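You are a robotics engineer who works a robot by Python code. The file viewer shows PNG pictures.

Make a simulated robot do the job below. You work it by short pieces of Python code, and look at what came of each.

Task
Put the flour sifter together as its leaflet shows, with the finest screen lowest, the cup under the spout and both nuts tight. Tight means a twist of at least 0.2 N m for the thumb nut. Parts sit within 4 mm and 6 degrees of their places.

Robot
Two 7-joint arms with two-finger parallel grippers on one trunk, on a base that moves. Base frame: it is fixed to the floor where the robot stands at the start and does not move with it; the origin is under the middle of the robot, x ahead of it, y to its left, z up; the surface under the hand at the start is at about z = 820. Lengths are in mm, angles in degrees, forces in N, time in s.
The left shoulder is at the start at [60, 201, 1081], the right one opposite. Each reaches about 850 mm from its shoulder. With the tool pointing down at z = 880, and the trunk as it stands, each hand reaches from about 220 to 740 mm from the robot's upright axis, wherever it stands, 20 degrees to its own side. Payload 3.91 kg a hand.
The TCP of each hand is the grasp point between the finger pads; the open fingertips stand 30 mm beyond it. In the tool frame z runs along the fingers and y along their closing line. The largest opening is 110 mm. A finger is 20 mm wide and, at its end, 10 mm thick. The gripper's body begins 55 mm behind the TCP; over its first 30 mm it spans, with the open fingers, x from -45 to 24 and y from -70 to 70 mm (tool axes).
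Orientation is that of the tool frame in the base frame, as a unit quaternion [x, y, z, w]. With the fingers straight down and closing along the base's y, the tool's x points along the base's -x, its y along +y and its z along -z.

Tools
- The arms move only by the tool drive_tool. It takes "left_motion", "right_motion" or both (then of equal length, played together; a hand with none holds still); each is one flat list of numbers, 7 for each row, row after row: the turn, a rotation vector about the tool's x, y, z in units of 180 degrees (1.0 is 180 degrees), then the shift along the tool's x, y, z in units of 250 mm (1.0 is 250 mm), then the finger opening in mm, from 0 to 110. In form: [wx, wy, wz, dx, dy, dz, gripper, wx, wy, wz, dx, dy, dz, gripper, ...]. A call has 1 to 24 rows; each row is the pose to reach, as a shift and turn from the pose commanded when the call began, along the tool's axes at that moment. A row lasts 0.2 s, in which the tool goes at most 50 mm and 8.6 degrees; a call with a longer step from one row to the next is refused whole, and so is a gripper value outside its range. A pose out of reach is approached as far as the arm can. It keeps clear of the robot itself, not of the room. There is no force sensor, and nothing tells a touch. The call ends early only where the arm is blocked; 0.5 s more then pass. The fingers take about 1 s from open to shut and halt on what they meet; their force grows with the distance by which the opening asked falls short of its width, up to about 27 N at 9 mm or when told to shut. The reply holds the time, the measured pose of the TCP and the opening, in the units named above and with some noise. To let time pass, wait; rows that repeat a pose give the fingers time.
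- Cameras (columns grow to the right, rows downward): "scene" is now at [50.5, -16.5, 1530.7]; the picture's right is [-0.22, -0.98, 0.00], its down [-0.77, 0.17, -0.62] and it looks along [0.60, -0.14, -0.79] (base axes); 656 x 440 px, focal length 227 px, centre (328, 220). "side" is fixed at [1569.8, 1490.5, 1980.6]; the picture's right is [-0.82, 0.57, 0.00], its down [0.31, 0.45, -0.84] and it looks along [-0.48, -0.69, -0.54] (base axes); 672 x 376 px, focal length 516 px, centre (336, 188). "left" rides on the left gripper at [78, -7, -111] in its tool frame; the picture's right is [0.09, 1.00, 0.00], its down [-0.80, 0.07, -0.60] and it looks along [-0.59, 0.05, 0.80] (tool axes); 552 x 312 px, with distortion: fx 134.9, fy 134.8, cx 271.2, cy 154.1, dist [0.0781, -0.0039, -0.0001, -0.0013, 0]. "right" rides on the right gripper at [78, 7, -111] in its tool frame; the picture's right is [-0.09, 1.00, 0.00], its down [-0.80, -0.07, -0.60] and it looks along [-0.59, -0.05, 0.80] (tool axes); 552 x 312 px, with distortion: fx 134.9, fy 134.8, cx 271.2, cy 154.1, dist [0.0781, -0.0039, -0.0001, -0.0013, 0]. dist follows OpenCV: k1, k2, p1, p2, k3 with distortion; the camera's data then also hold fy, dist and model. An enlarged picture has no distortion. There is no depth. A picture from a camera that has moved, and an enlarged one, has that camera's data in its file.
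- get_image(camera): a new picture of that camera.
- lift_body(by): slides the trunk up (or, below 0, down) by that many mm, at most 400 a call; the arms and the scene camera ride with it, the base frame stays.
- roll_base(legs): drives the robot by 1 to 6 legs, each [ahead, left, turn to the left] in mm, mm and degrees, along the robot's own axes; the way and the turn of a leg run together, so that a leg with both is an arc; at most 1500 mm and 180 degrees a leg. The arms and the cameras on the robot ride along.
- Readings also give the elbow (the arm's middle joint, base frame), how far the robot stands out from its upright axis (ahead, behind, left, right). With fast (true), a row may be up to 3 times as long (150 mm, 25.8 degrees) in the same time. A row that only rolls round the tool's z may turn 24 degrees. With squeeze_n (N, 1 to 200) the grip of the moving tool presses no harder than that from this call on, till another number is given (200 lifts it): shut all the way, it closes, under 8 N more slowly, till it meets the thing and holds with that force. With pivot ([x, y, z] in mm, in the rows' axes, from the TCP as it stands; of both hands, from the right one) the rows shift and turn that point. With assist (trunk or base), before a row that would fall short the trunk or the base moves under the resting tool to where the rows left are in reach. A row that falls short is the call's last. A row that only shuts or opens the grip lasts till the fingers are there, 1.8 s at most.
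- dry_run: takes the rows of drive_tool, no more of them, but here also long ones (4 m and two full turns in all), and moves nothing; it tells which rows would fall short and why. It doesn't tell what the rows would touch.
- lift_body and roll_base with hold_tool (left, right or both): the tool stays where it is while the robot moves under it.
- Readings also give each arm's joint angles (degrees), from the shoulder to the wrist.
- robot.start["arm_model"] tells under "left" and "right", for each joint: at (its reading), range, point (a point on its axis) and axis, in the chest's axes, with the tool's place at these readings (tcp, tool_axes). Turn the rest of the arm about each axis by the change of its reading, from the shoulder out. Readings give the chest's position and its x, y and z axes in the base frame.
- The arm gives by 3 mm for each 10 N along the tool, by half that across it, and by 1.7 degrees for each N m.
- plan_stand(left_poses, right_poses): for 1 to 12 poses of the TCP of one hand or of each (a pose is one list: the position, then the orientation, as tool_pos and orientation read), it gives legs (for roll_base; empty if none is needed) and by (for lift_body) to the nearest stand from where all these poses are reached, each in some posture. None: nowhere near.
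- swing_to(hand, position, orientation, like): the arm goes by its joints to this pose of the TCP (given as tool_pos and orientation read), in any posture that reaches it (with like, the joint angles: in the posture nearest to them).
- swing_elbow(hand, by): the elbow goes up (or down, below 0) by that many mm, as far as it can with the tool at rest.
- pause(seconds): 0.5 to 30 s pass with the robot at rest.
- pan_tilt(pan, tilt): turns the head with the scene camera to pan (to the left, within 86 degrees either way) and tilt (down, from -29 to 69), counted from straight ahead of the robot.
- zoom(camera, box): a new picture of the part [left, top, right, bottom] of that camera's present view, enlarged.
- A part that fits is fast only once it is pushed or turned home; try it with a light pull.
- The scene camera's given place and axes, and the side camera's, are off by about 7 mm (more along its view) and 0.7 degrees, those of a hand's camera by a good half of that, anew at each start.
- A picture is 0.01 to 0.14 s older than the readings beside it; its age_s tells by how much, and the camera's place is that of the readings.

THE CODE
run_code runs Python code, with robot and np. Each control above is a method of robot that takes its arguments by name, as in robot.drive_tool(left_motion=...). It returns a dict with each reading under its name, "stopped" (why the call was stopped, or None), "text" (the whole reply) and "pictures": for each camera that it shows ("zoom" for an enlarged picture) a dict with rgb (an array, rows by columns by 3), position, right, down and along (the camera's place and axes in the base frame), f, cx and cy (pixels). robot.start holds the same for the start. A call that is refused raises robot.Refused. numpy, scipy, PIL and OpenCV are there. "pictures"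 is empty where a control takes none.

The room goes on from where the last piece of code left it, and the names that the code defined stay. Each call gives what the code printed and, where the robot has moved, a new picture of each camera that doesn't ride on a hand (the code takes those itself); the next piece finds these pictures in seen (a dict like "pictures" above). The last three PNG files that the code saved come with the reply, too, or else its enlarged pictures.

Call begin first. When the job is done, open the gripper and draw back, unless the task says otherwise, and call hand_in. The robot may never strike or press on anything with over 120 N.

Request:
begin()

```text
The code runs in /workdir/runs/start0.
time_s: 0.0
left_tool_pos: [325.1, 481.7, 1082.4]
left_orientation: [0.001, 1.0, 0.0, -0.001]
left_width: 110.1
left_joint angles: [27.7, 3.1, -8.7, 95.7, -16.6, 69.8, -32.1]
left_elbow: [76.0, 324.2, 1394.7]
right_tool_pos: [427.8, -126.3, 1091.8]
right_orientation: [0.001, 1.0, 0.0, -0.002]
right_width: 109.9
right_joint angles: [-32.6, 20.4, -14.1, 97.0, -14.9, 70.5, 25.0]
right_elbow: [162.5, -250.5, 1401.5]
trunk travel left (down, up): [-525.0, 65.0]
robot x, y, heading: [-0.2, 1.1, 0.2]
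stands out: [477.0, 287.0, 551.0, 315.0]
chest position: [1.5, 0.7, 1081.3]
chest axes: [[1.0, 0.0, -0.0013], [0.0, 1.0, -0.0007], [0.0013, 0.0007, 1.0]]
head pan, tilt: [-12.6, 51.7]
at 0 s; pictures: scene, side
```

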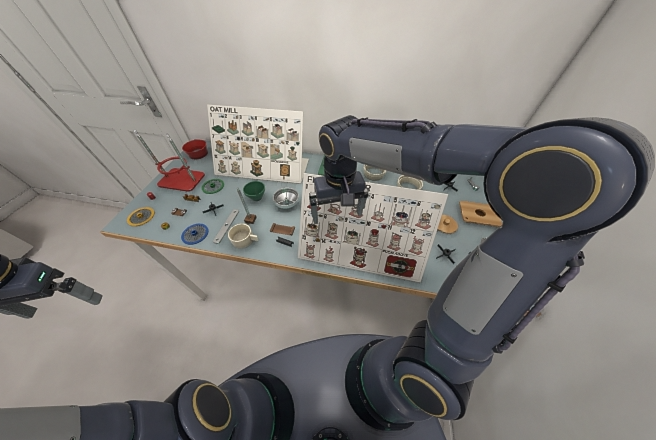

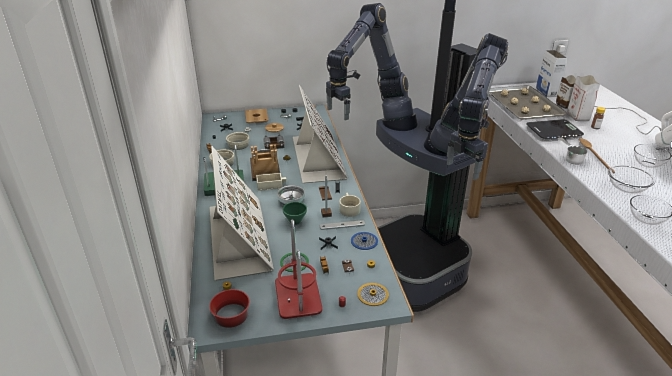

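```python
import numpy as np, cv2
from PIL import Image
print(robot.start.keys())
print(robot.start['arm_model'])
def save(p,name,s=1):
    im=Image.fromarray(np.asarray(p['rgb']).astype(np.uint8))
    if s!=1: im=im.resize((int(im.width*s),int(im.height*s)),Image.LANCZOS)
    im.save(name)
r=robot.zoom(camera='scene',box=[290,170,450,290]); print(r['text']); save(r['pictures']['zoom'],'a.png')
print({k:v for k,v in r['pictures']['zoom'].items() if k!='rgb'}, r['pictures']['zoom']['rgb'].shape)
r=robot.zoom(camera='scene',box=[110,120,310,260]); save(r['pictures']['zoom'],'b.png')
r=robot.zoom(camera='side',box=[180,90,420,350]); save(r['pictures']['zoom'],'c.png')
```

```text
dict_keys(['stopped', 'text', 'time_s', 'left_tool_pos', 'left_orientation', 'left_width', 'left_joint angles', 'left_elbow', 'right_tool_pos', 'right_orientation', 'right_width', 'right_joint angles', 'right_elbow', 'trunk travel left (down, up)', 'robot x, y, heading', 'stands out', 'chest position', 'chest axes', 'head pan, tilt', 'pictures', 'arm_model'])
{'left': {'at': [27.66, 3.08, -8.68, 95.72, -16.62, 69.84, -32.08], 'range': [[-129.0, 129.0], [-84.0, 118.0], [-147.0, 147.0], [2.0, 152.0], [-164.0, 164.0], [-115.0, 115.0], [-172.0, 172.0]], 'point': [[58.8, 145.6, -150.8], [58.6, 200.7, 0.4], [63.3, 237.7, 94.7], [74.2, 324.1, 314.7], [153.7, 373.9, 280.5], [322.6, 479.7, 207.7], [322.7, 479.8, 137.7]], 'axis': [[-0.0012, 0.3422, 0.9396], [-0.4638, 0.8322, -0.3038], [-0.0464, -0.3652, -0.9298], [-0.592, 0.7597, -0.2689], [-0.796, -0.4989, 0.3429], [-0.5312, 0.8473, -0.0002], [-0.0017, -0.0008, 1.0]], 'slides': [False, False, False, False, False, False, False], 'tcp': [322.9, 479.9, 2.7], 'tool_axes': [[-1.0, -0.0001, -0.0017], [-0.0001, 1.0, 0.0008], [0.0017, 0.0008, -1.0]]}, 'right': {'at':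 [-32.57, 20.38, -14.07, 97.04, -14.93, 70.48, 24.98], 'range': [[-129.0, 129.0], [-84.0, 118.0], [-147.0, 147.0], [2.0, 152.0], [-164.0, 164.0], [-115.0, 115.0], [-172.0, 172.0]], 'point': [[58.8, -146.9, -151.0], [58.6, -202.2, 0.2], [88.2, -217.0, 96.0], [157.3, -251.5, 319.6], [242.7, -211.7, 286.4], [424.1, -127.2, 215.9], [424.2, -127.2, 145.9]], 'axis': [[0.0012, 0.3436, -0.9391], [-0.5387, 0.7914, 0.2888], [0.2922, -0.146, 0.9452], [-0.3304, 0.912, 0.243], [0.8549, 0.3983, -0.3325], [-0.4223, 0.9065, 0.0001], [0.0016, 0.0008, -1.0]], 'slides': [False, False, False, False, False, False, False], 'tcp': [424.4, -127.1, 10.9], 'tool_axes': [[-1.0, 0.0, -0.0016], [0.0, 1.0, 0.0008], [0.0016, 0.0008, -1.0]]}}
3.67 times; it has an f, cx and cy of its own
{'position': array([  50.5,  -16.5, 1530.7]), 'right': array([-0.2185, -0.9758,  0.001 ]), 'down': array([-0.7664,  0.171 , -0.6192]), 'along': array([ 0.604 , -0.136 , -0.7853]), 'f': 831.6, 'cx': 174.0, 'cy': 183.3, 'age_s': 0.027} (440, 656, 3)
at 0 s; pictures: a.png, b.png, c.png
```

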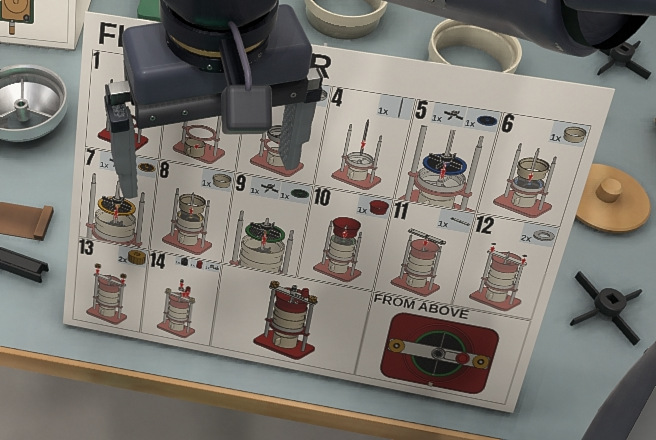

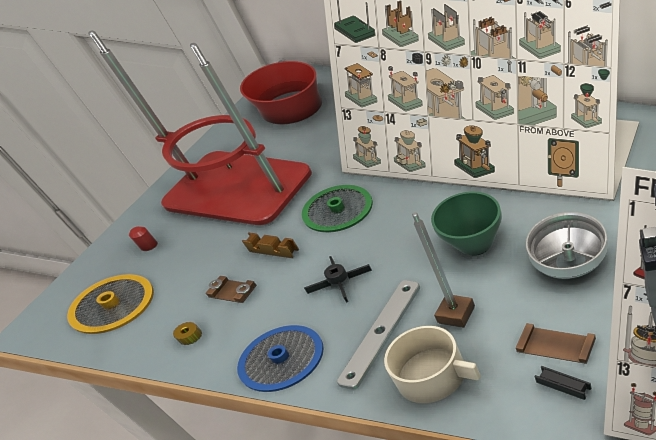

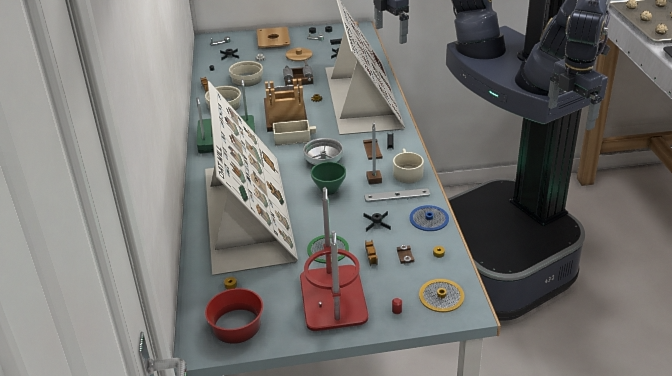

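```python
r=robot.get_image(camera='right'); print(r['text']); p=r['pictures']['right']; save(p,'a.png',2)
print({k:v for k,v in p.items() if k!='rgb'})
r=robot.get_image(camera='left'); save(r['pictures']['left'],'b.png',2)
print(r.keys())
```

```text
taken
{'position': array([ 349.8, -118.5, 1201.7]), 'right': array([ 8.670e-02,  9.962e-01, -8.000e-04]), 'down': array([ 0.8011, -0.0692,  0.5945]), 'along': array([ 0.5922, -0.0522, -0.8041]), 'f': 134.9, 'cx': 271.2, 'cy': 154.1, 'fy': 134.8, 'dist': array([ 0.0781, -0.0039, -0.0001, -0.0013,  0.    ]), 'model': 'radial', 'age_s': 0.015}
dict_keys(['stopped', 'text', 'taken', 'pictures'])
at 0 s; pictures: a.png, b.png
```

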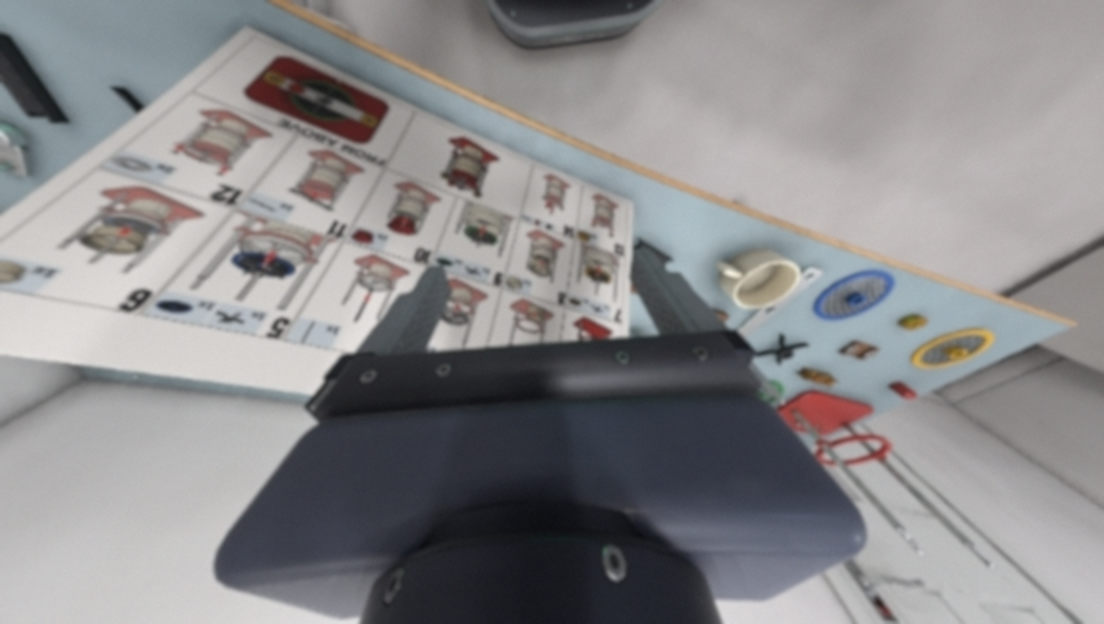

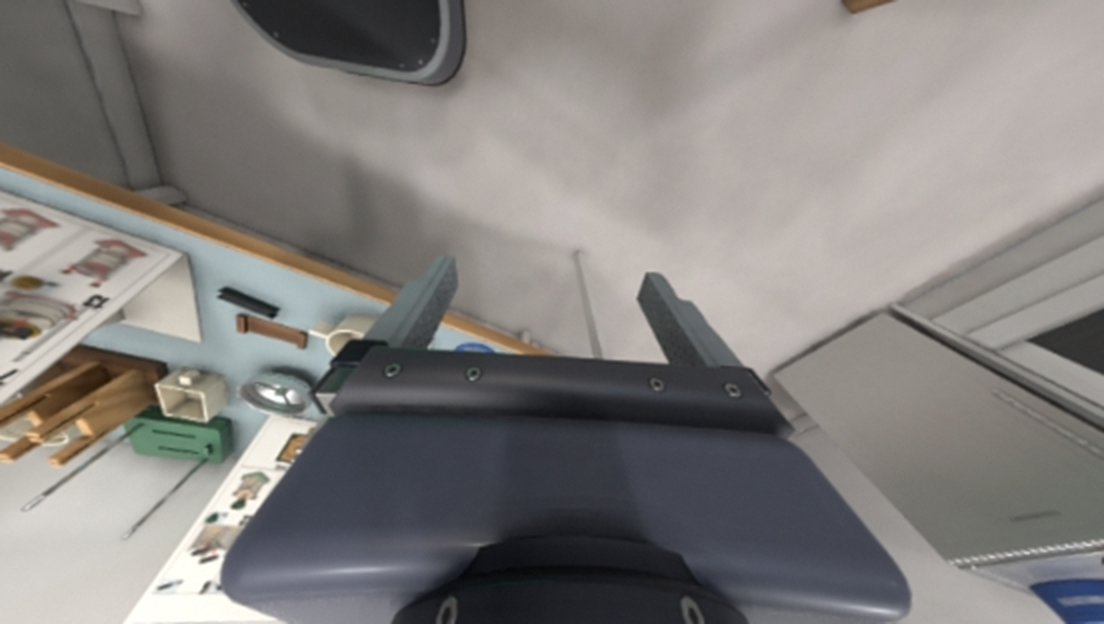

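```python
from scipy.spatial.transform import Rotation as Rot, Slerp
import time
S={}
def upd(r):
    for k,v in r.items():
        if k not in('pictures','text'): S[k]=v
    return r
upd(robot.start)
def pose(h):
    return np.array(S[h+'_tool_pos'],float), Rot.from_quat(S[h+'_orientation'])
GR={'left':110.,'right':110.}
def Rdown(yaw=0,tilt=0):
    # yaw about base z, fingers down; tilt>0 leans fingers toward forward (hand heading)
    return Rot.from_euler('z',yaw,degrees=True)*Rot.from_euler('y',-tilt,degrees=True)*Rot.from_quat([0,1,0,0])
def rows_for(h,wps,step=40,astep=7.5,start=None):
    p0,R0=start if start is not None else pose(h)
    rows=[];pp,RR=p0,R0;g=GR[h]
    for wp in wps:
        p,R=np.array(wp[0],float),wp[1]
        if R is None: R=RR
        if len(wp)>2 and wp[2] is not None: g=wp[2]
        ang=np.degrees((RR.inv()*R).magnitude())
        n=int(max(1,np.ceil(np.linalg.norm(p-pp)/step),np.ceil(ang/astep)))
        dv=(RR.inv()*R).as_rotvec()
        for i in range(1,n+1):
            t=i/n
            rows.append((pp+(p-pp)*t, RR*Rot.from_rotvec(dv*t), g))
        pp,RR=p,R
    return rows
def flat(rows,p0,R0):
    out=[]
    for p,R,g in rows:
        out+=list((R0.inv()*R).as_rotvec()/np.pi)+list(R0.inv().apply(p-p0)/250)+[float(g)]
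    return [float(x) for x in out]
def st(h):
    p,R=pose(h)
    m=R.as_matrix()
    return f"{h} p={np.round(p,1)} z={np.round(m[:,2],3)} y={np.round(m[:,1],3)} w={S[h+'_width']} j={np.round(S[h+'_joint angles'])}"
def move(h,wps,step=40,astep=7.5,verbose=True,**kw):
    rows=rows_for(h,wps,step,astep)
    p0,R0=pose(h)
    r=None
    while rows:
        ch,rows=rows[:24],rows[24:]
        r=upd(robot.drive_tool(**{h+'_motion':flat(ch,p0,R0)},**kw))
        GR[h]=ch[-1][2]
        if r['stopped']:
            print('STOPPED',r['stopped']); break
        p0,R0=ch[-1][0],ch[-1][1]
    if verbose: print(st(h))
    return r
r=move('right',[([427,-126,1160],Rdown()),([280,-400,1160],Rdown())])
print(r['text']); print(r['pictures'].keys())
```

```text
right p=[ 282.4 -399.8 1156.3] z=[-0.004  0.    -1.   ] y=[ 0.002  1.    -0.   ] w=109.9 j=[-20. -16. -32. 102. -28.  88. -11.]
time_s: 2.6
left_tool_pos: [324.7, 481.2, 1082.7]
left_orientation: [0.001, 1.0, -0.001, -0.001]
left_width: 110.1
left_joint angles: [27.7, 3.2, -8.7, 95.6, -16.6, 69.9, -32.1]
left_elbow: [75.9, 324.2, 1392.8]
right_tool_pos: [282.4, -399.8, 1156.3]
right_orientation: [0.001, 1.0, 0.0, -0.002]
right_width: 109.9
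right_joint angles: [-20.5, -15.6, -32.1, 102.1, -27.9, 87.5, -10.6]
right_elbow: [-22.0, -342.5, 1374.2]
right joints allow a turn about the tool's z of: [190.0, -190.0]
trunk travel left (down, up): [-525.0, 65.0]
robot x, y, heading: [-0.2, 1.1, 0.2]
stands out: [377.0, 287.0, 551.0, 470.0]
chest position: [0.4, 0.6, 1080.5]
chest axes: [[1.0, 0.0, -0.0008], [0.0, 1.0, -0.0002], [0.0008, 0.0002, 1.0]]
head pan, tilt: [-12.6, 51.7]
dict_keys([])
at 3 s; pictures: scene, side
```

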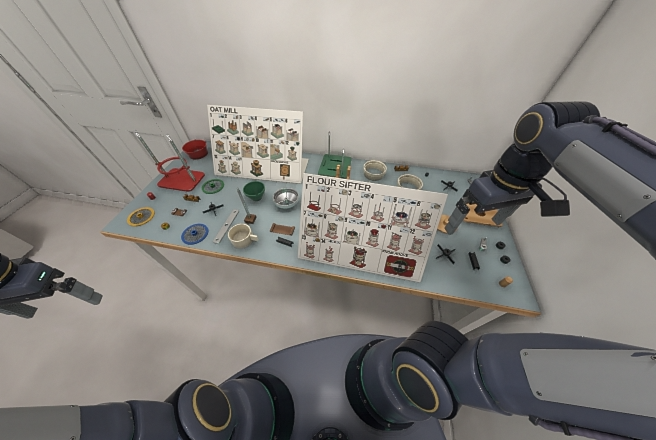

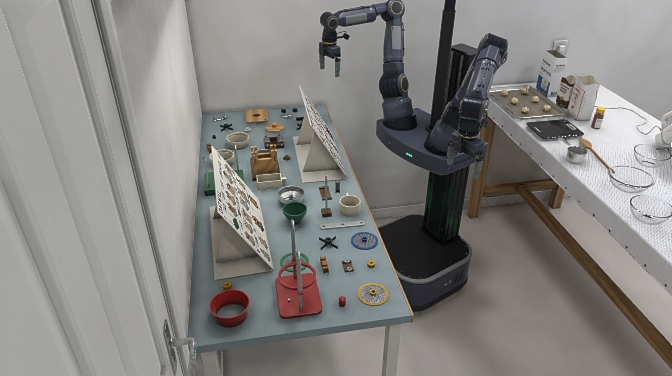

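```python
def zoom(cam,box,name=None,s=1):
    r=robot.zoom(camera=cam,box=[float(b) for b in box]); p=r['pictures']['zoom']
    if name: save(p,name,s)
    return p
zoom('scene',[295,170,400,240],'a.png',2)
zoom('scene',[350,180,455,250],'b.png',2)
zoom('scene',[295,215,400,285],'c.png',2)
```

```text
at 3 s; pictures: a.png, b.png, c.png
```

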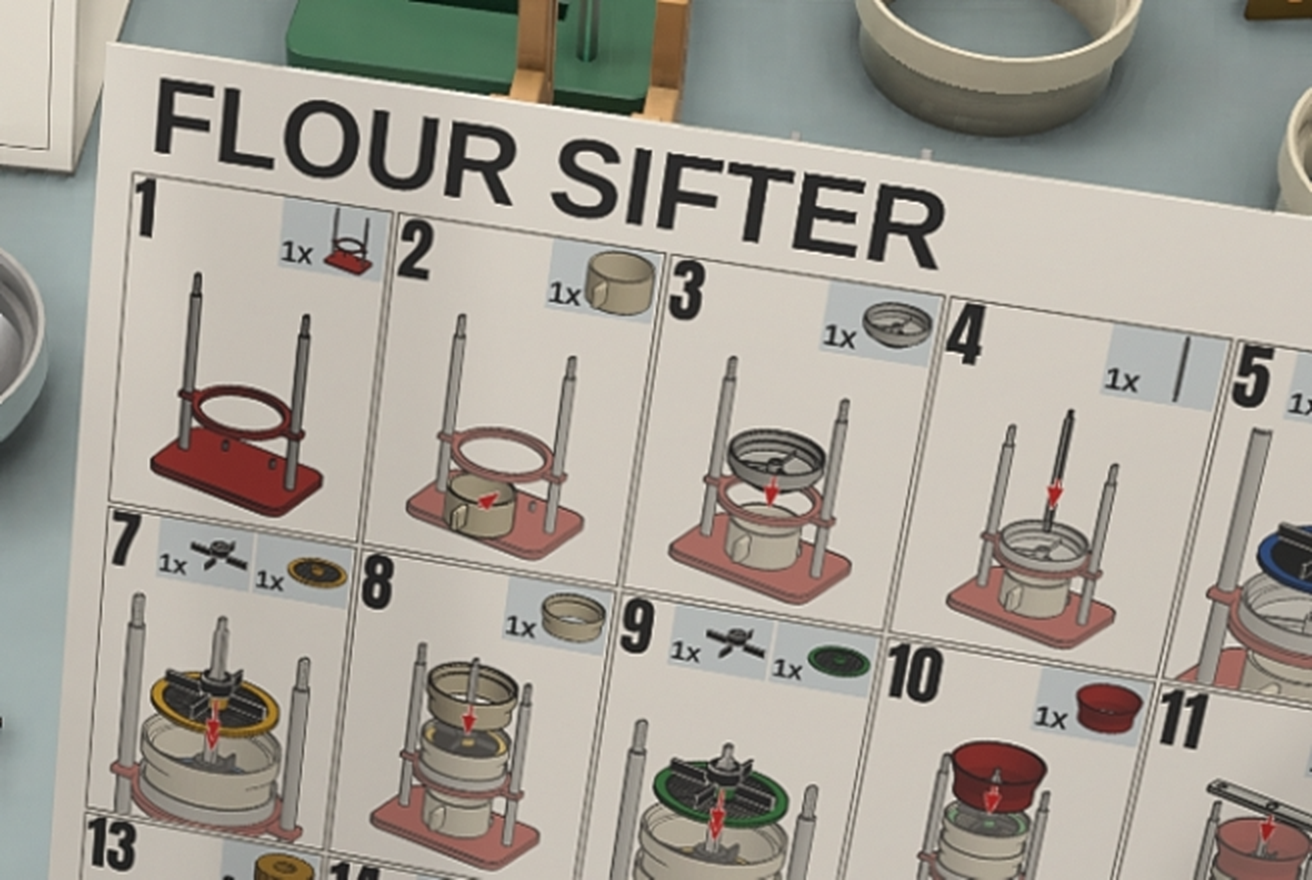

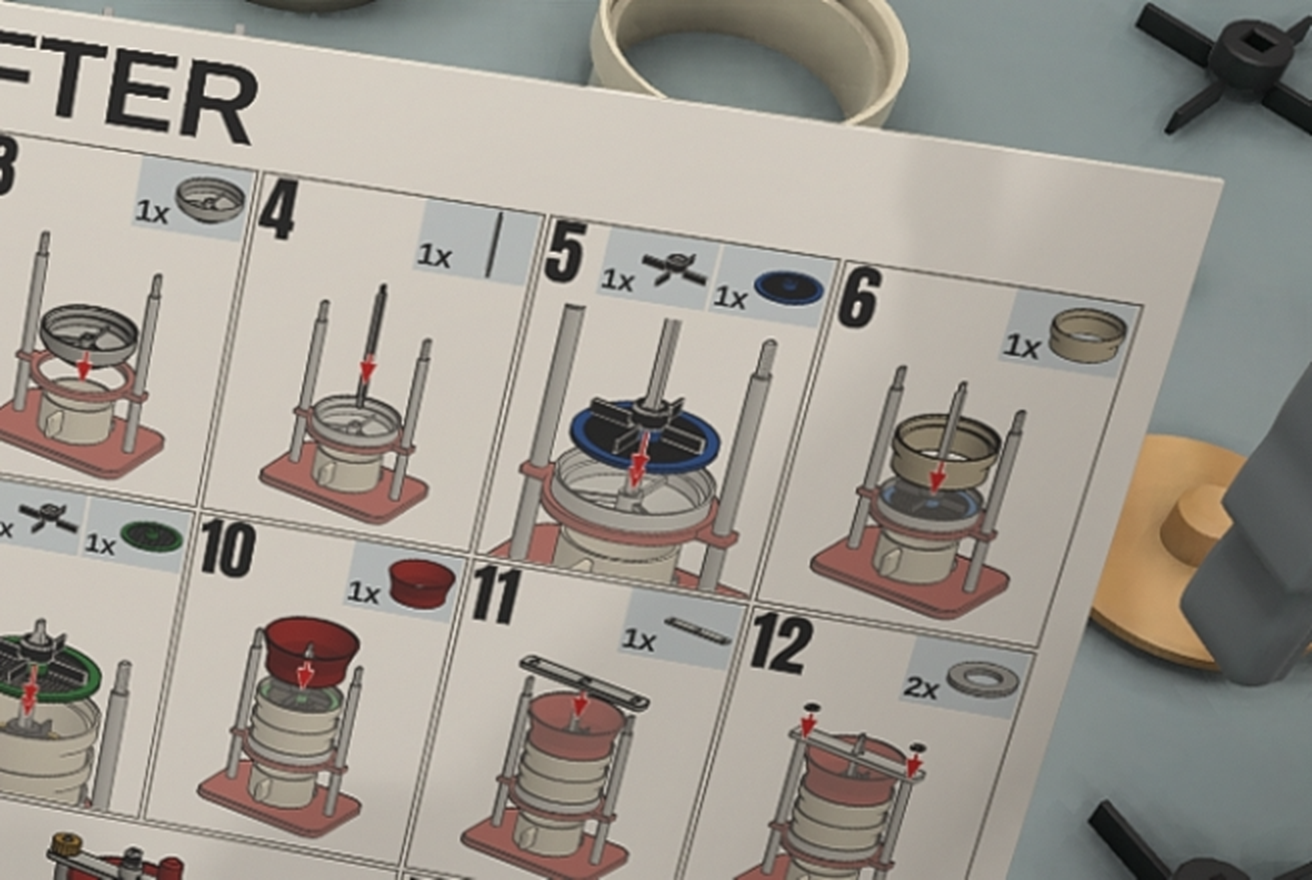

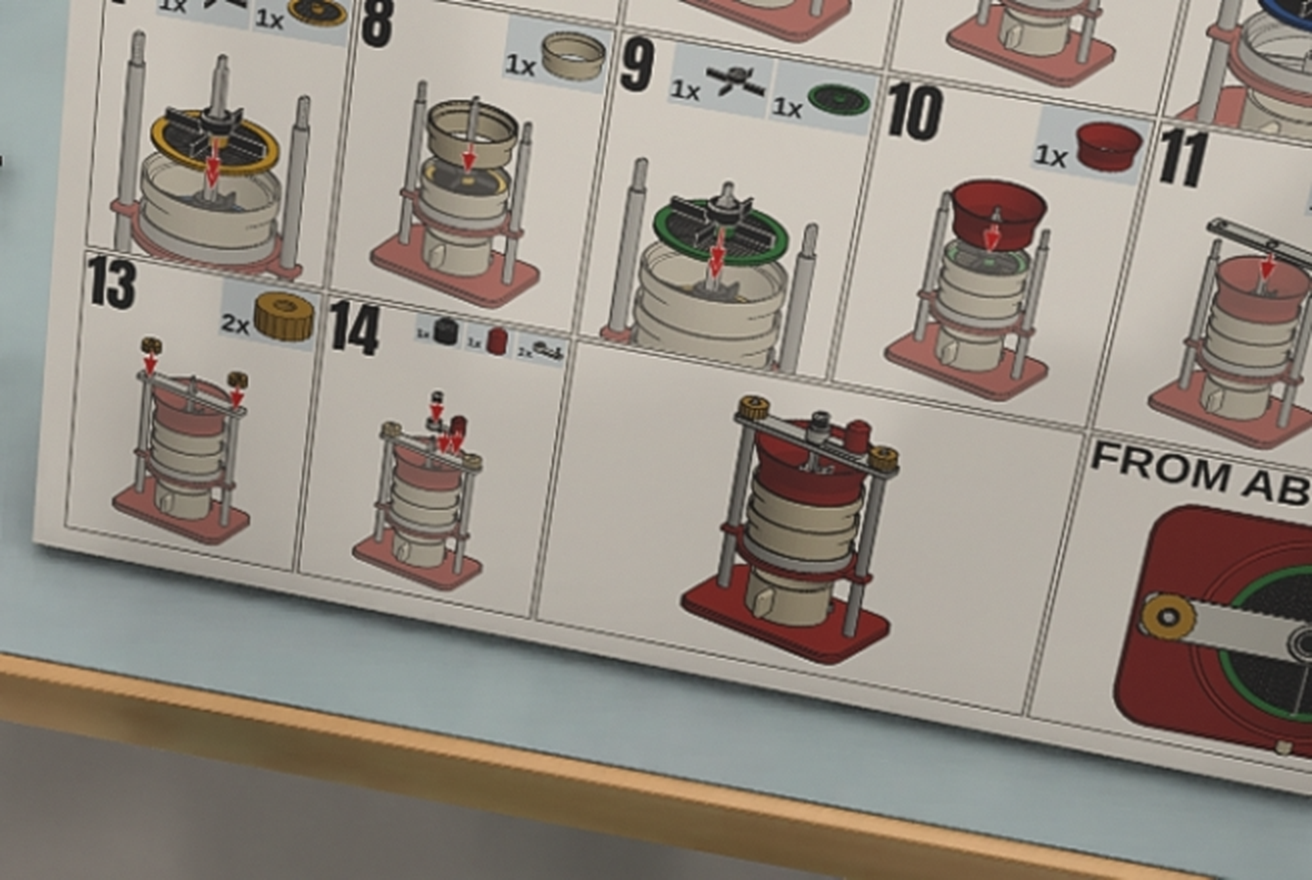

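```python
zoom('scene',[350,225,455,295],'a.png',2)
zoom('scene',[420,200,545,320],'b.png',2)
zoom('scene',[310,125,480,210],'c.png',2)
```

```text
at 3 s; pictures: a.png, b.png, c.png
```

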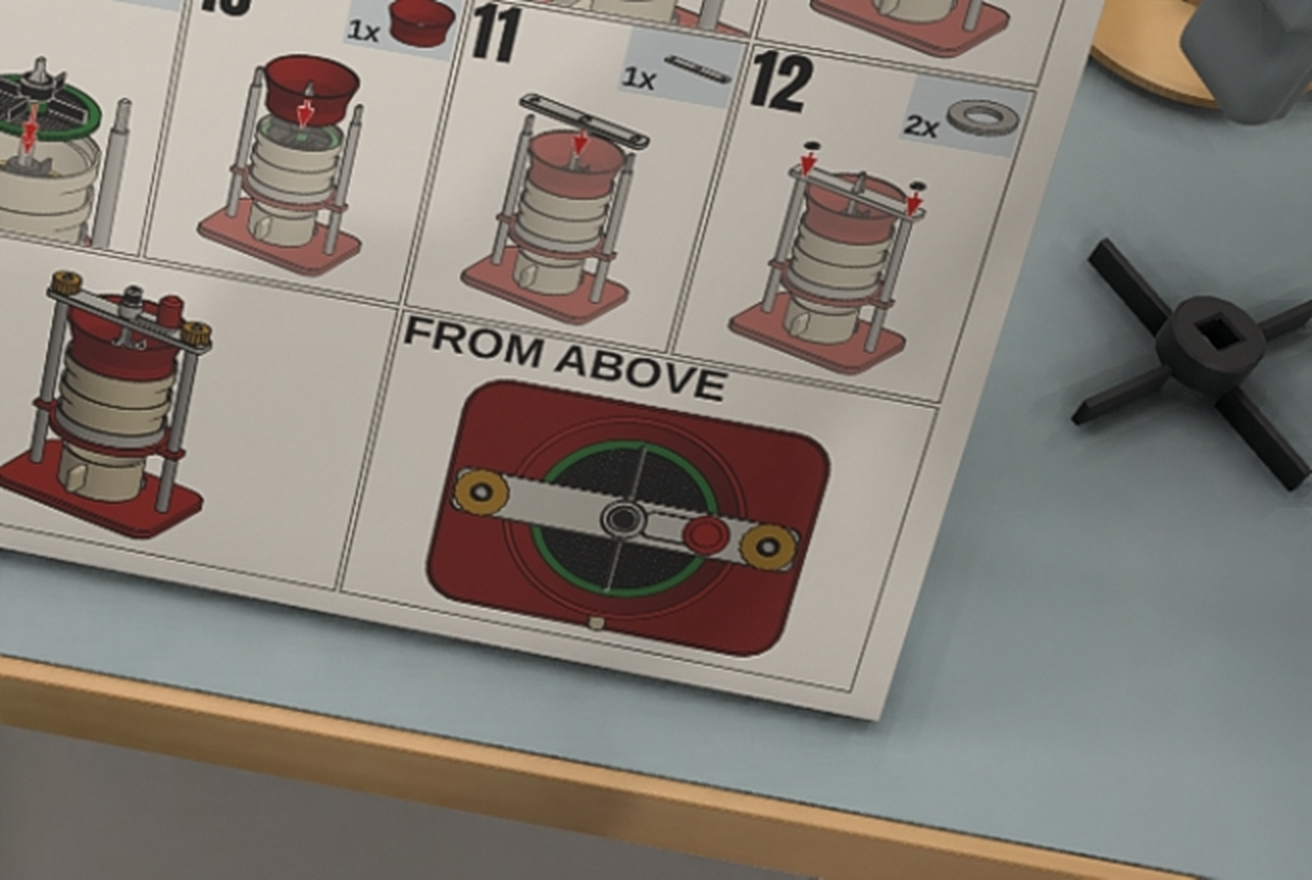

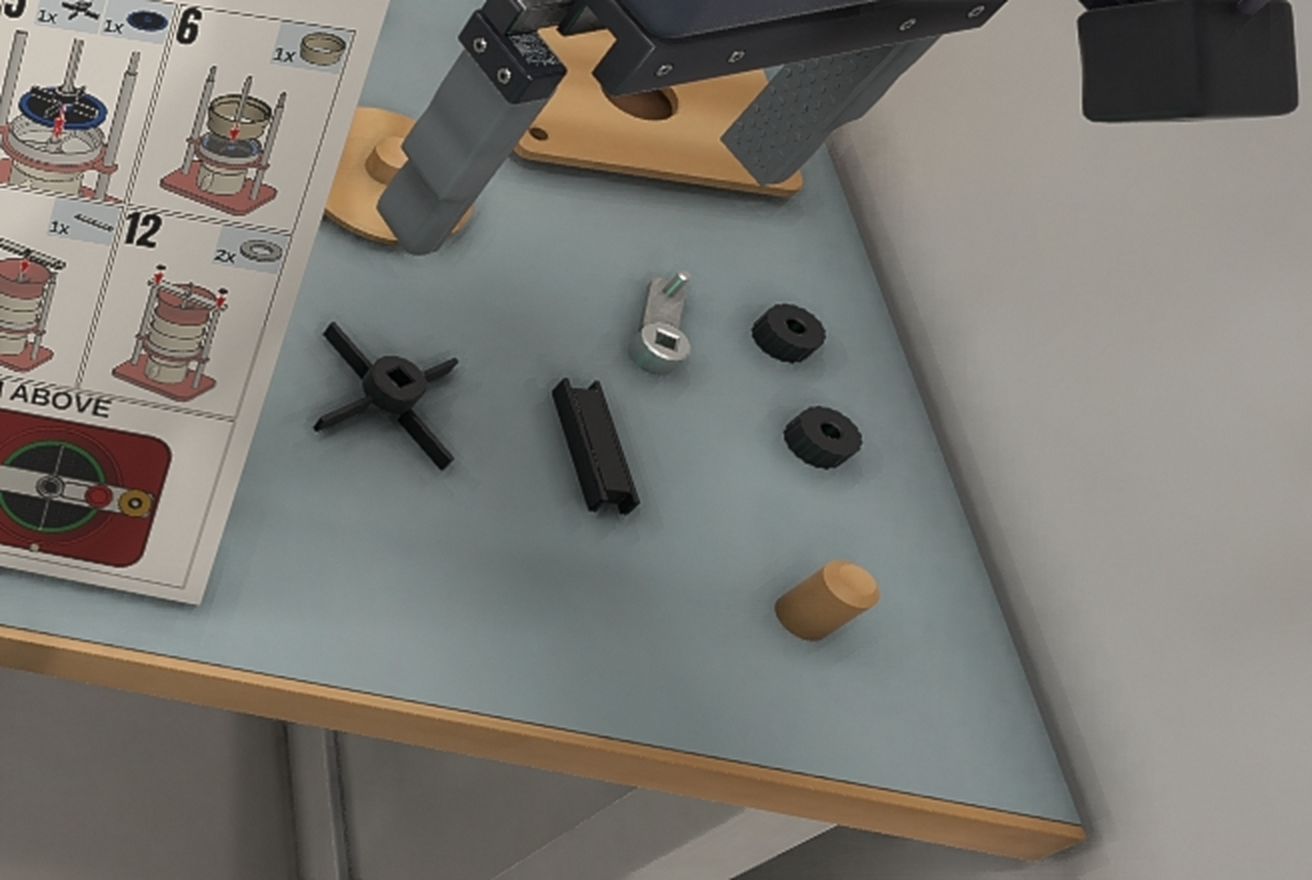

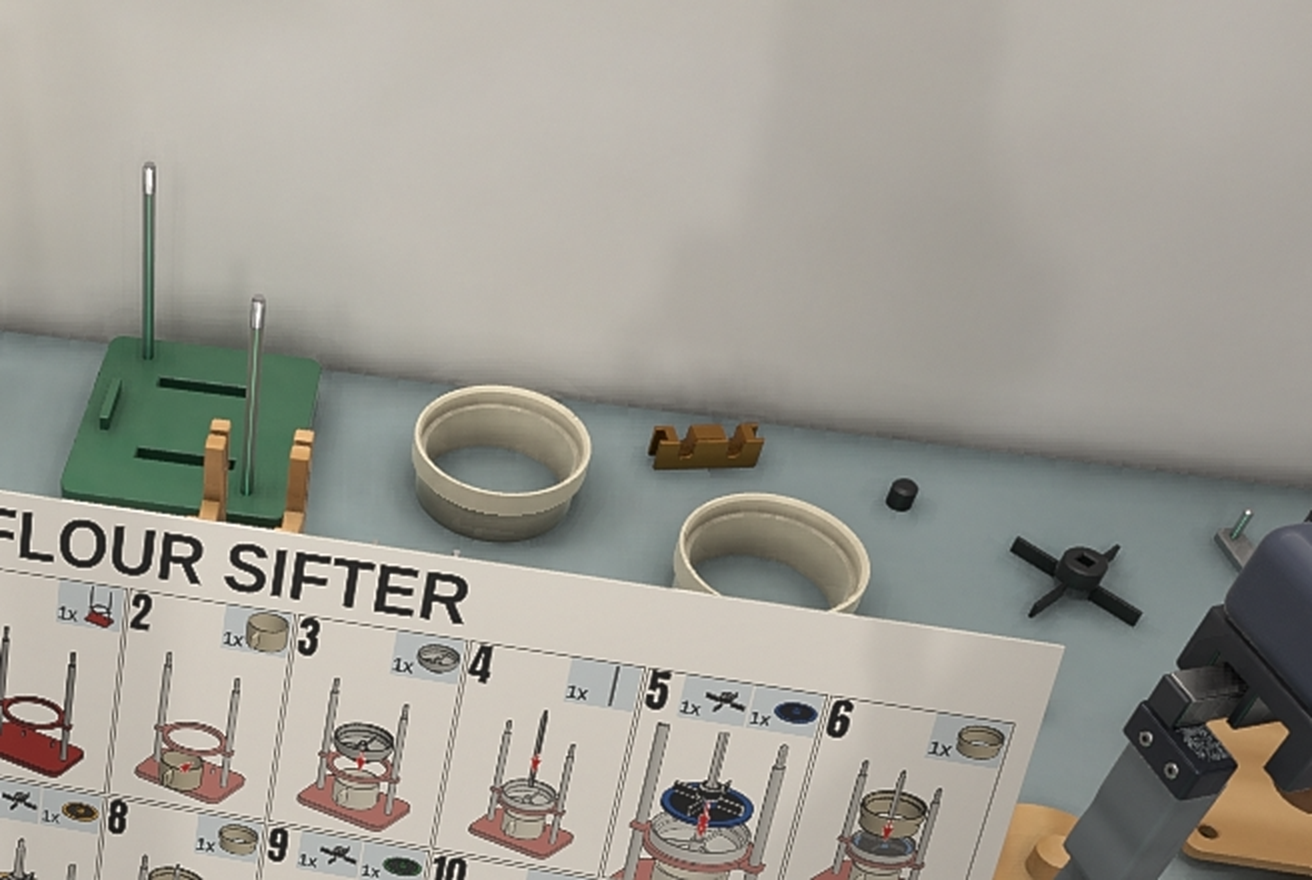

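```python
def ray(p,u,v):
    if p.get('dist') is not None and np.any(p['dist']):
        K=np.array([[p['f'],0,p['cx']],[0,p.get('fy',p['f']),p['cy']],[0,0,1]])
        x,y=cv2.undistortPointsIter(np.array([[[u,v]]],float),K,np.array(p['dist'],float),None,None,(cv2.TERM_CRITERIA_COUNT|cv2.TERM_CRITERIA_EPS,100,1e-9))[0,0]
    else:
        x=(u-p['cx'])/p['f']; y=(v-p['cy'])/p.get('fy',p['f'])
    d=np.array(p['along'])+x*np.array(p['right'])+y*np.array(p['down'])
    return np.array(p['position'],float), d/np.linalg.norm(d)
def onz(p,u,v,z=820):
    o,d=ray(p,u,v); return o+d*(z-o[2])/d[2]
def proj(p,X):
    X=np.atleast_2d(X)-np.array(p['position']); 
    x=X@np.array(p['right']);y=X@np.array(p['down']);z=X@np.array(p['along'])
    x=x/z;y=y/z
    if p.get('dist') is not None and np.any(p['dist']):
        k1,k2,p1,p2,k3=p['dist']; r2=x*x+y*y; f=1+k1*r2+k2*r2**2+k3*r2**3
        x,y=x*f+2*p1*x*y+p2*(r2+2*x*x), y*f+p1*(r2+2*y*y)+2*p2*x*y
    return np.stack([p['cx']+p['f']*x,p['cy']+p.get('fy',p['f'])*y],1)
def tri(obs):
    A=np.zeros((3,3));b=np.zeros(3);rs=[]
    for p,u,v in obs:
        o,d=ray(p,u,v);M=np.eye(3)-np.outer(d,d);A+=M;b+=M@o;rs.append((o,M))
    X=np.linalg.solve(A,b)
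    return X,[round(float(np.linalg.norm(M@(X-o))),2) for o,M in rs]
sc0=seen['scene']; sd0=seen['side']
for n,(u,v) in dict(FL=(102,232),FR=(541,313),BLm=(200,138),leafBL=(298,258),leafBR=(421,283),oatBL=(214,174),oatBR=(302,185),base=(181,180),cup=(240,239),funnel=(286,201),shaft=(250,220),blue=(194,234),yellow=(141,217),green=(213,187),hopper=(196,154),bar=(226,225),rotor=(213,210),rotor2=(446,254),rotor3=(450,185),ring1=(375,174),ring2=(410,188),crank=(483,246),cap=(427,174),knob=(152,197),nut=(165,227),wash=(178,212)).items():
    print(n,np.round(onz(sc0,u,v)))
print(tri([(sc0,102,232),(sd0,413,316)]))
print(tri([(sc0,447,194),(sd0,300,86)]))
print(tri([(sc0,304,174),(sd0,305,114)]))
```

```text
FL [729. 718. 820.]
FR [ 108. -689.  820.]
BLm [1322.  430.  820.]
leafBL [454.   0. 820.]
leafBR [ 274. -380.  820.]
oatBL [987. 328. 820.]
oatBR [821. -69. 820.]
base [976. 473. 820.]
cup [581. 201. 820.]
funnel [737.  13. 820.]
shaft [665. 164. 820.]
blue [642. 372. 820.]
yellow [777. 593. 820.]
green [895. 325. 820.]
hopper [1171.  432.  820.]
bar [660. 256. 820.]
rotor [752. 313. 820.]
rotor2 [ 354. -518.  820.]
rotor3 [ 674. -726.  820.]
ring1 [ 820. -419.  820.]
ring2 [ 696. -540.  820.]
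crank [ 355. -668.  820.]
cap [ 766. -660.  820.]
knob [888. 577. 820.]
nut [702. 487. 820.]
wash [772. 452. 820.]
(array([745.95712199, 723.10159207, 808.41020555]), [8.81, 8.81])
(array([ 423.77313256, -450.76171534, 1078.24037402]), [8.13, 8.13])
(array([ 598.07540148,  -84.16201171, 1104.32727941]), [34.36, 34.36])
at 3 s; pictures: none, as the robot has not moved
```

```python
def pt(pan,tilt):
    r=upd(robot.pan_tilt(pan=float(pan),tilt=float(tilt))); return r
def img(cam,name=None,s=1):
    p=robot.get_image(camera=cam)['pictures'][cam]
    if name: save(p,name,s)
    return p
def zoomat(cam,X,name=None,z=6,s=2,p=None):
    if p is None: p=img(cam)
    u,v=proj(p,X)[0]; H,W=p['rgb'].shape[:2]
    w,h=W/z/2,H/z/2
    u=min(max(u,w),W-w); v=min(max(v,h),H-h)
    return zoom(cam,[u-w,v-h,u+w,v+h],name,s)
r=pt(40,35); print(r['pictures'].keys())
p=img('scene'); print(proj(p,[436,-108,866]))
zoomat('scene',[436,-108,866],'a.png')
zoomat('scene',[385,-195,866],'b.png')
```

```text
dict_keys([])
[[484.55647182 406.36866303]]
at 4 s; pictures: scene, side, a.png, b.png
```

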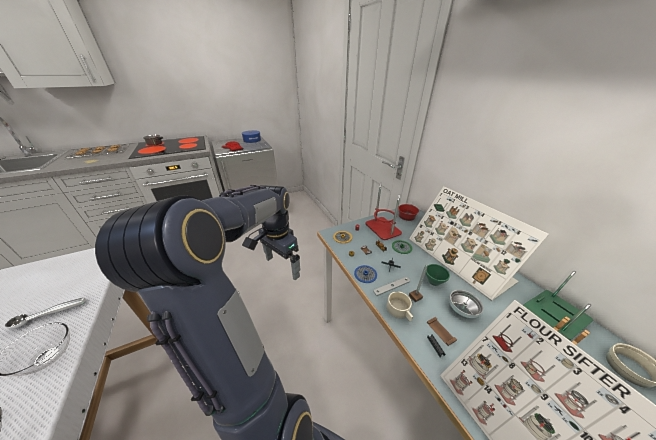

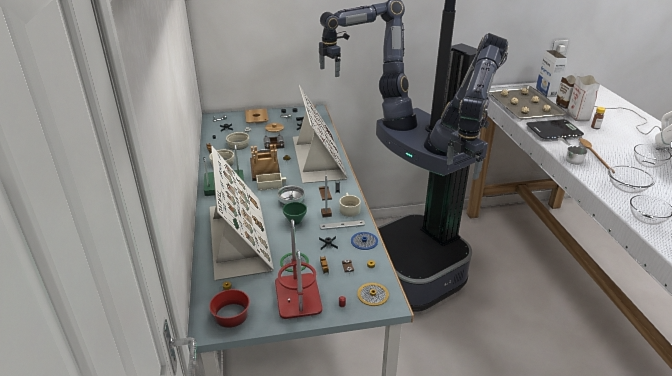

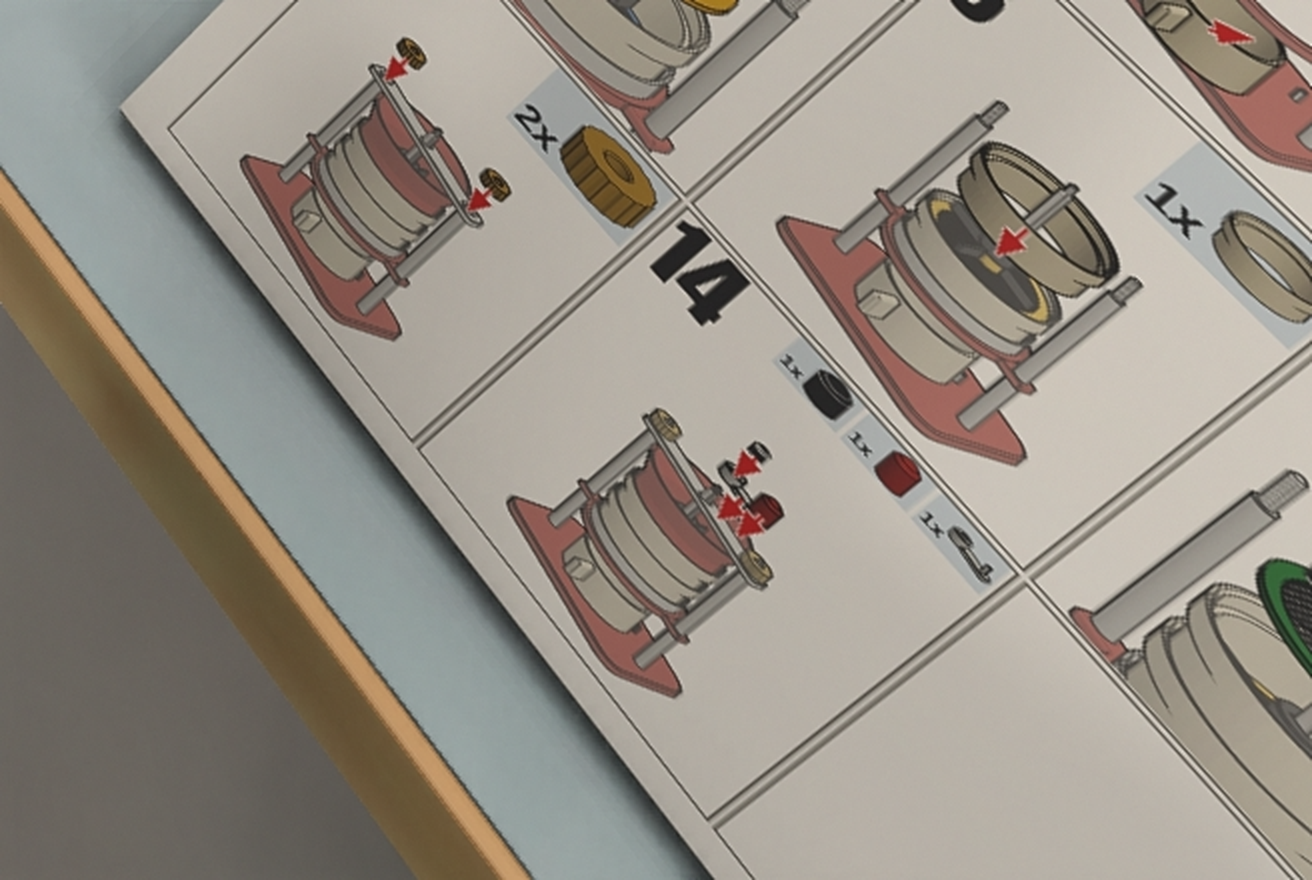

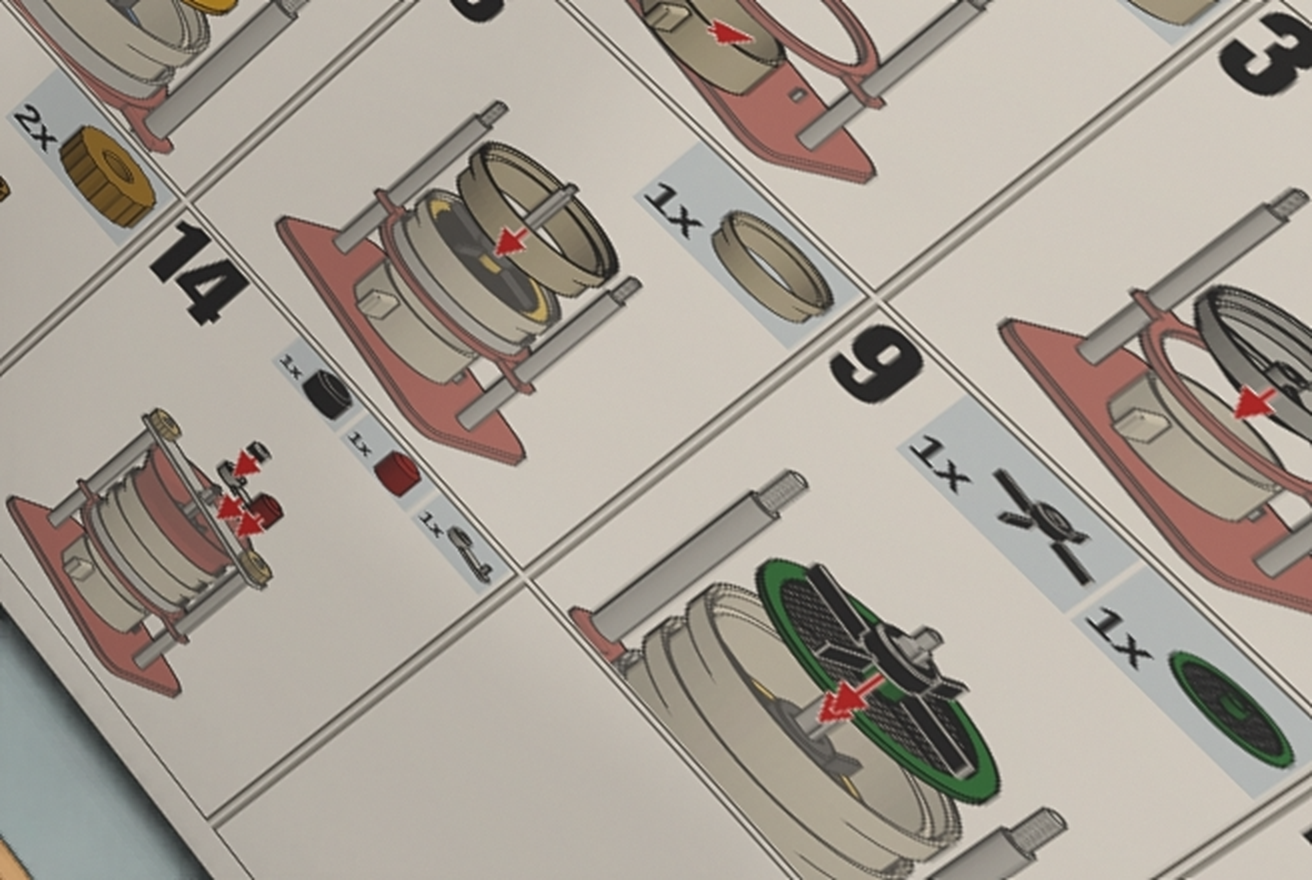

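```python
zoom('side',[340,60,672,376],'a.png',1.5)
pt(80,50); p1=img('scene','b.png',1.5)
pt(-80,50); p2=img('scene','c.png',1.5)
for n,(u,v,z) in dict(b1=(378,235,250),b2=(415,283,250),b3=(470,255,250),b4=(448,232,250),b0=(420,312,0),t1=(489,92,820),t2=(672,236,820),leg=(473,216,0),tl=(390,376,0)).items():
    print(n,np.round(onz(sd0,u,v,z)))
```

```text
b1 [ 127. -197.  250.]
b2 [213. 196. 250.]
b3 [-158.  202.  250.]
b4 [-203.   -1.  250.]
b0 [141. 184.   0.]
t1 [-766. -326.  820.]
t2 [-269.  968.  820.]
leg [-716. -246.   -0.]
tl [517. 396.   0.]
at 9 s; pictures: scene, side, a.png, b.png, c.png
```

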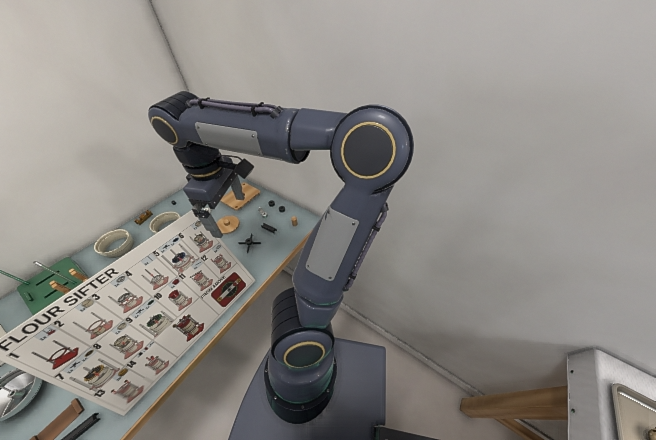

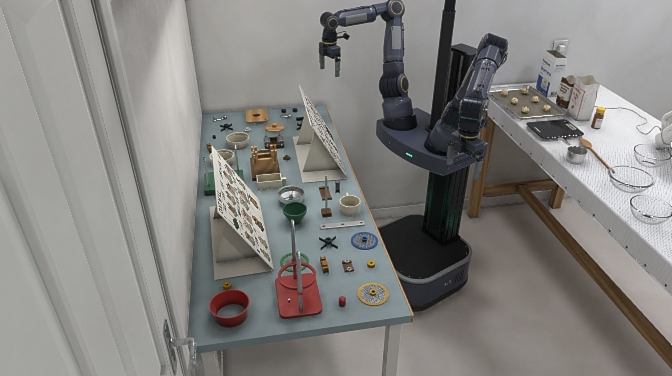

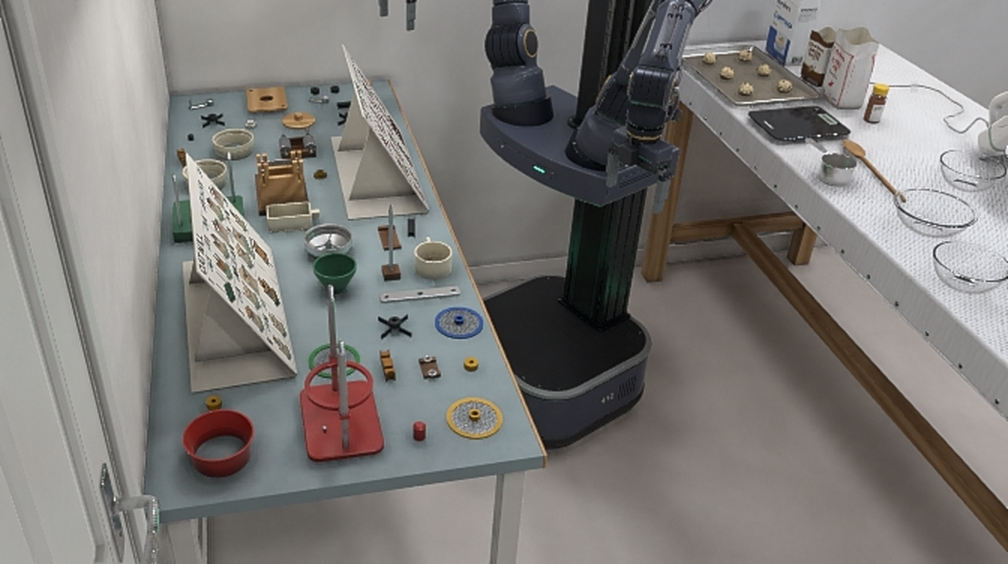

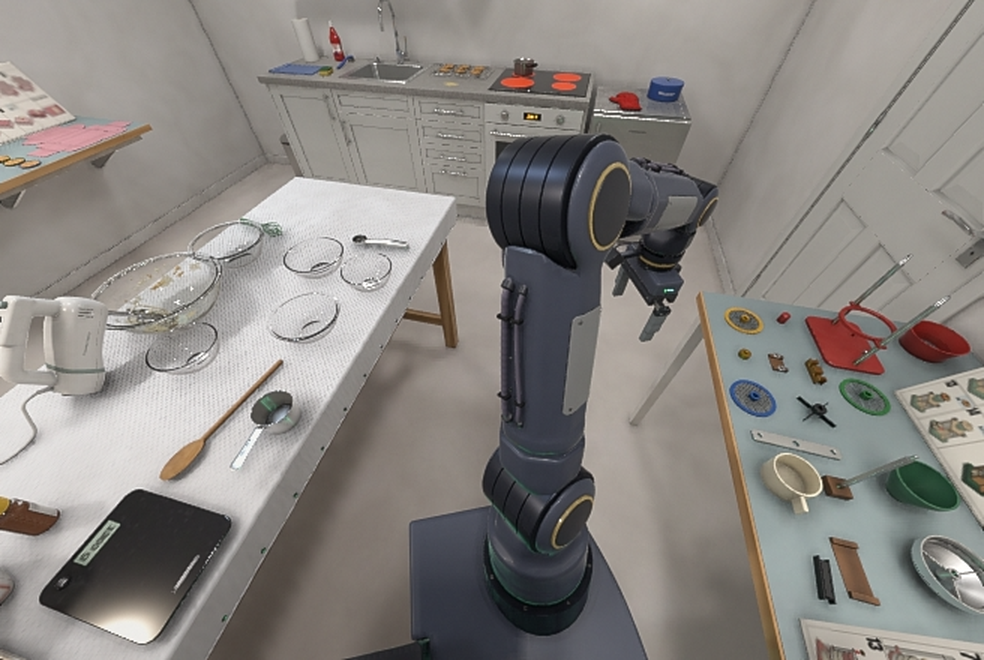

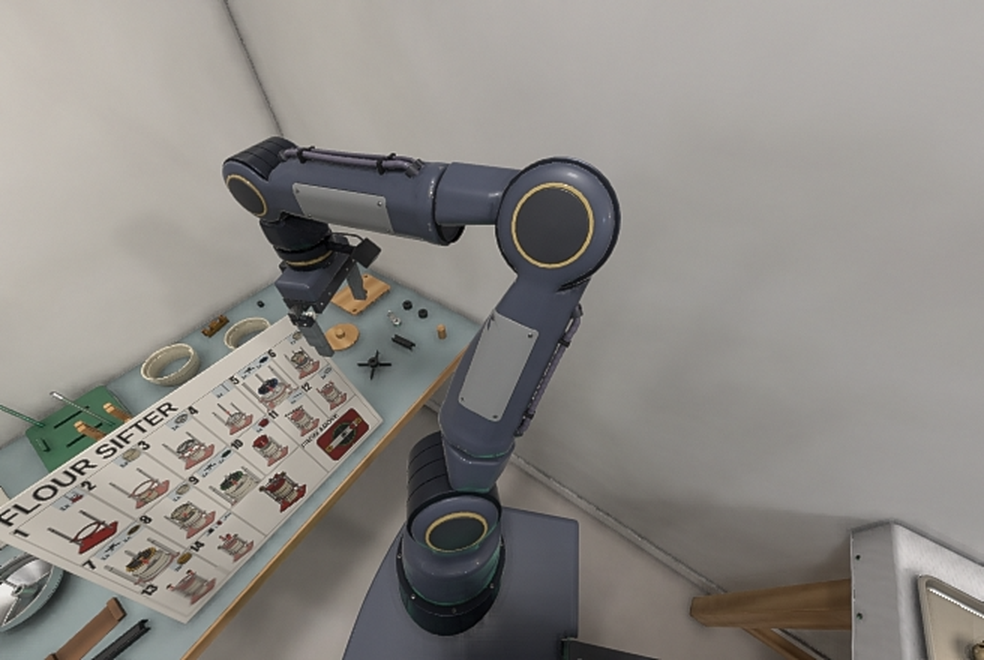

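```python
r=upd(robot.lift_body(by=60)); print(r['stopped'], S['trunk travel left (down, up)'])
move('left',[([300,400,1220],Rdown())])
move('right',[([300,-350,1220],Rdown())])
r=upd(robot.roll_base(legs=[[0,0,-24]])); print(r['text'])
pt(0,50)
```

```text
None [-585.0, 5.0]
left p=[ 297.8  395.6 1220.3] z=[ 0.     0.002 -1.   ] y=[0.002 1.    0.002] w=110.1 j=[ 21. -10.   1. 100. -19.  83. -19.]
right p=[ 299.6 -349.6 1223.6] z=[-0.002 -0.002 -1.   ] y=[ 0.002  1.    -0.002] w=109.9 j=[-23. -13. -25. 104. -26.  88.  -1.]
time_s: 13.5
left_tool_pos: [432.5, 245.2, 1219.6]
left_orientation: [0.204, 0.979, 0.0, -0.001]
left_width: 110.1
left_joint angles: [21.4, -9.9, 1.1, 99.8, -18.7, 83.3, -19.2]
left_elbow: [123.2, 267.9, 1460.3]
right_tool_pos: [136.2, -439.9, 1223.0]
right_orientation: [0.205, 0.979, 0.0, -0.001]
right_width: 109.9
right_joint angles: [-22.7, -13.4, -25.3, 103.7, -25.7, 88.0, -1.2]
right_elbow: [-146.9, -311.7, 1442.1]
trunk travel left (down, up): [-585.0, 5.0]
robot x, y, heading: [2.4, 1.9, -23.5]
stands out: [347.0, 287.0, 467.0, 419.0]
chest position: [1.2, -0.8, 1141.2]
chest axes: [[0.9165, -0.4, -0.0006], [0.4, 0.9165, 0.0], [0.0005, -0.0002, 1.0]]
head pan, tilt: [-80.0, 50.0]
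at 15 s; pictures: scene, side
```

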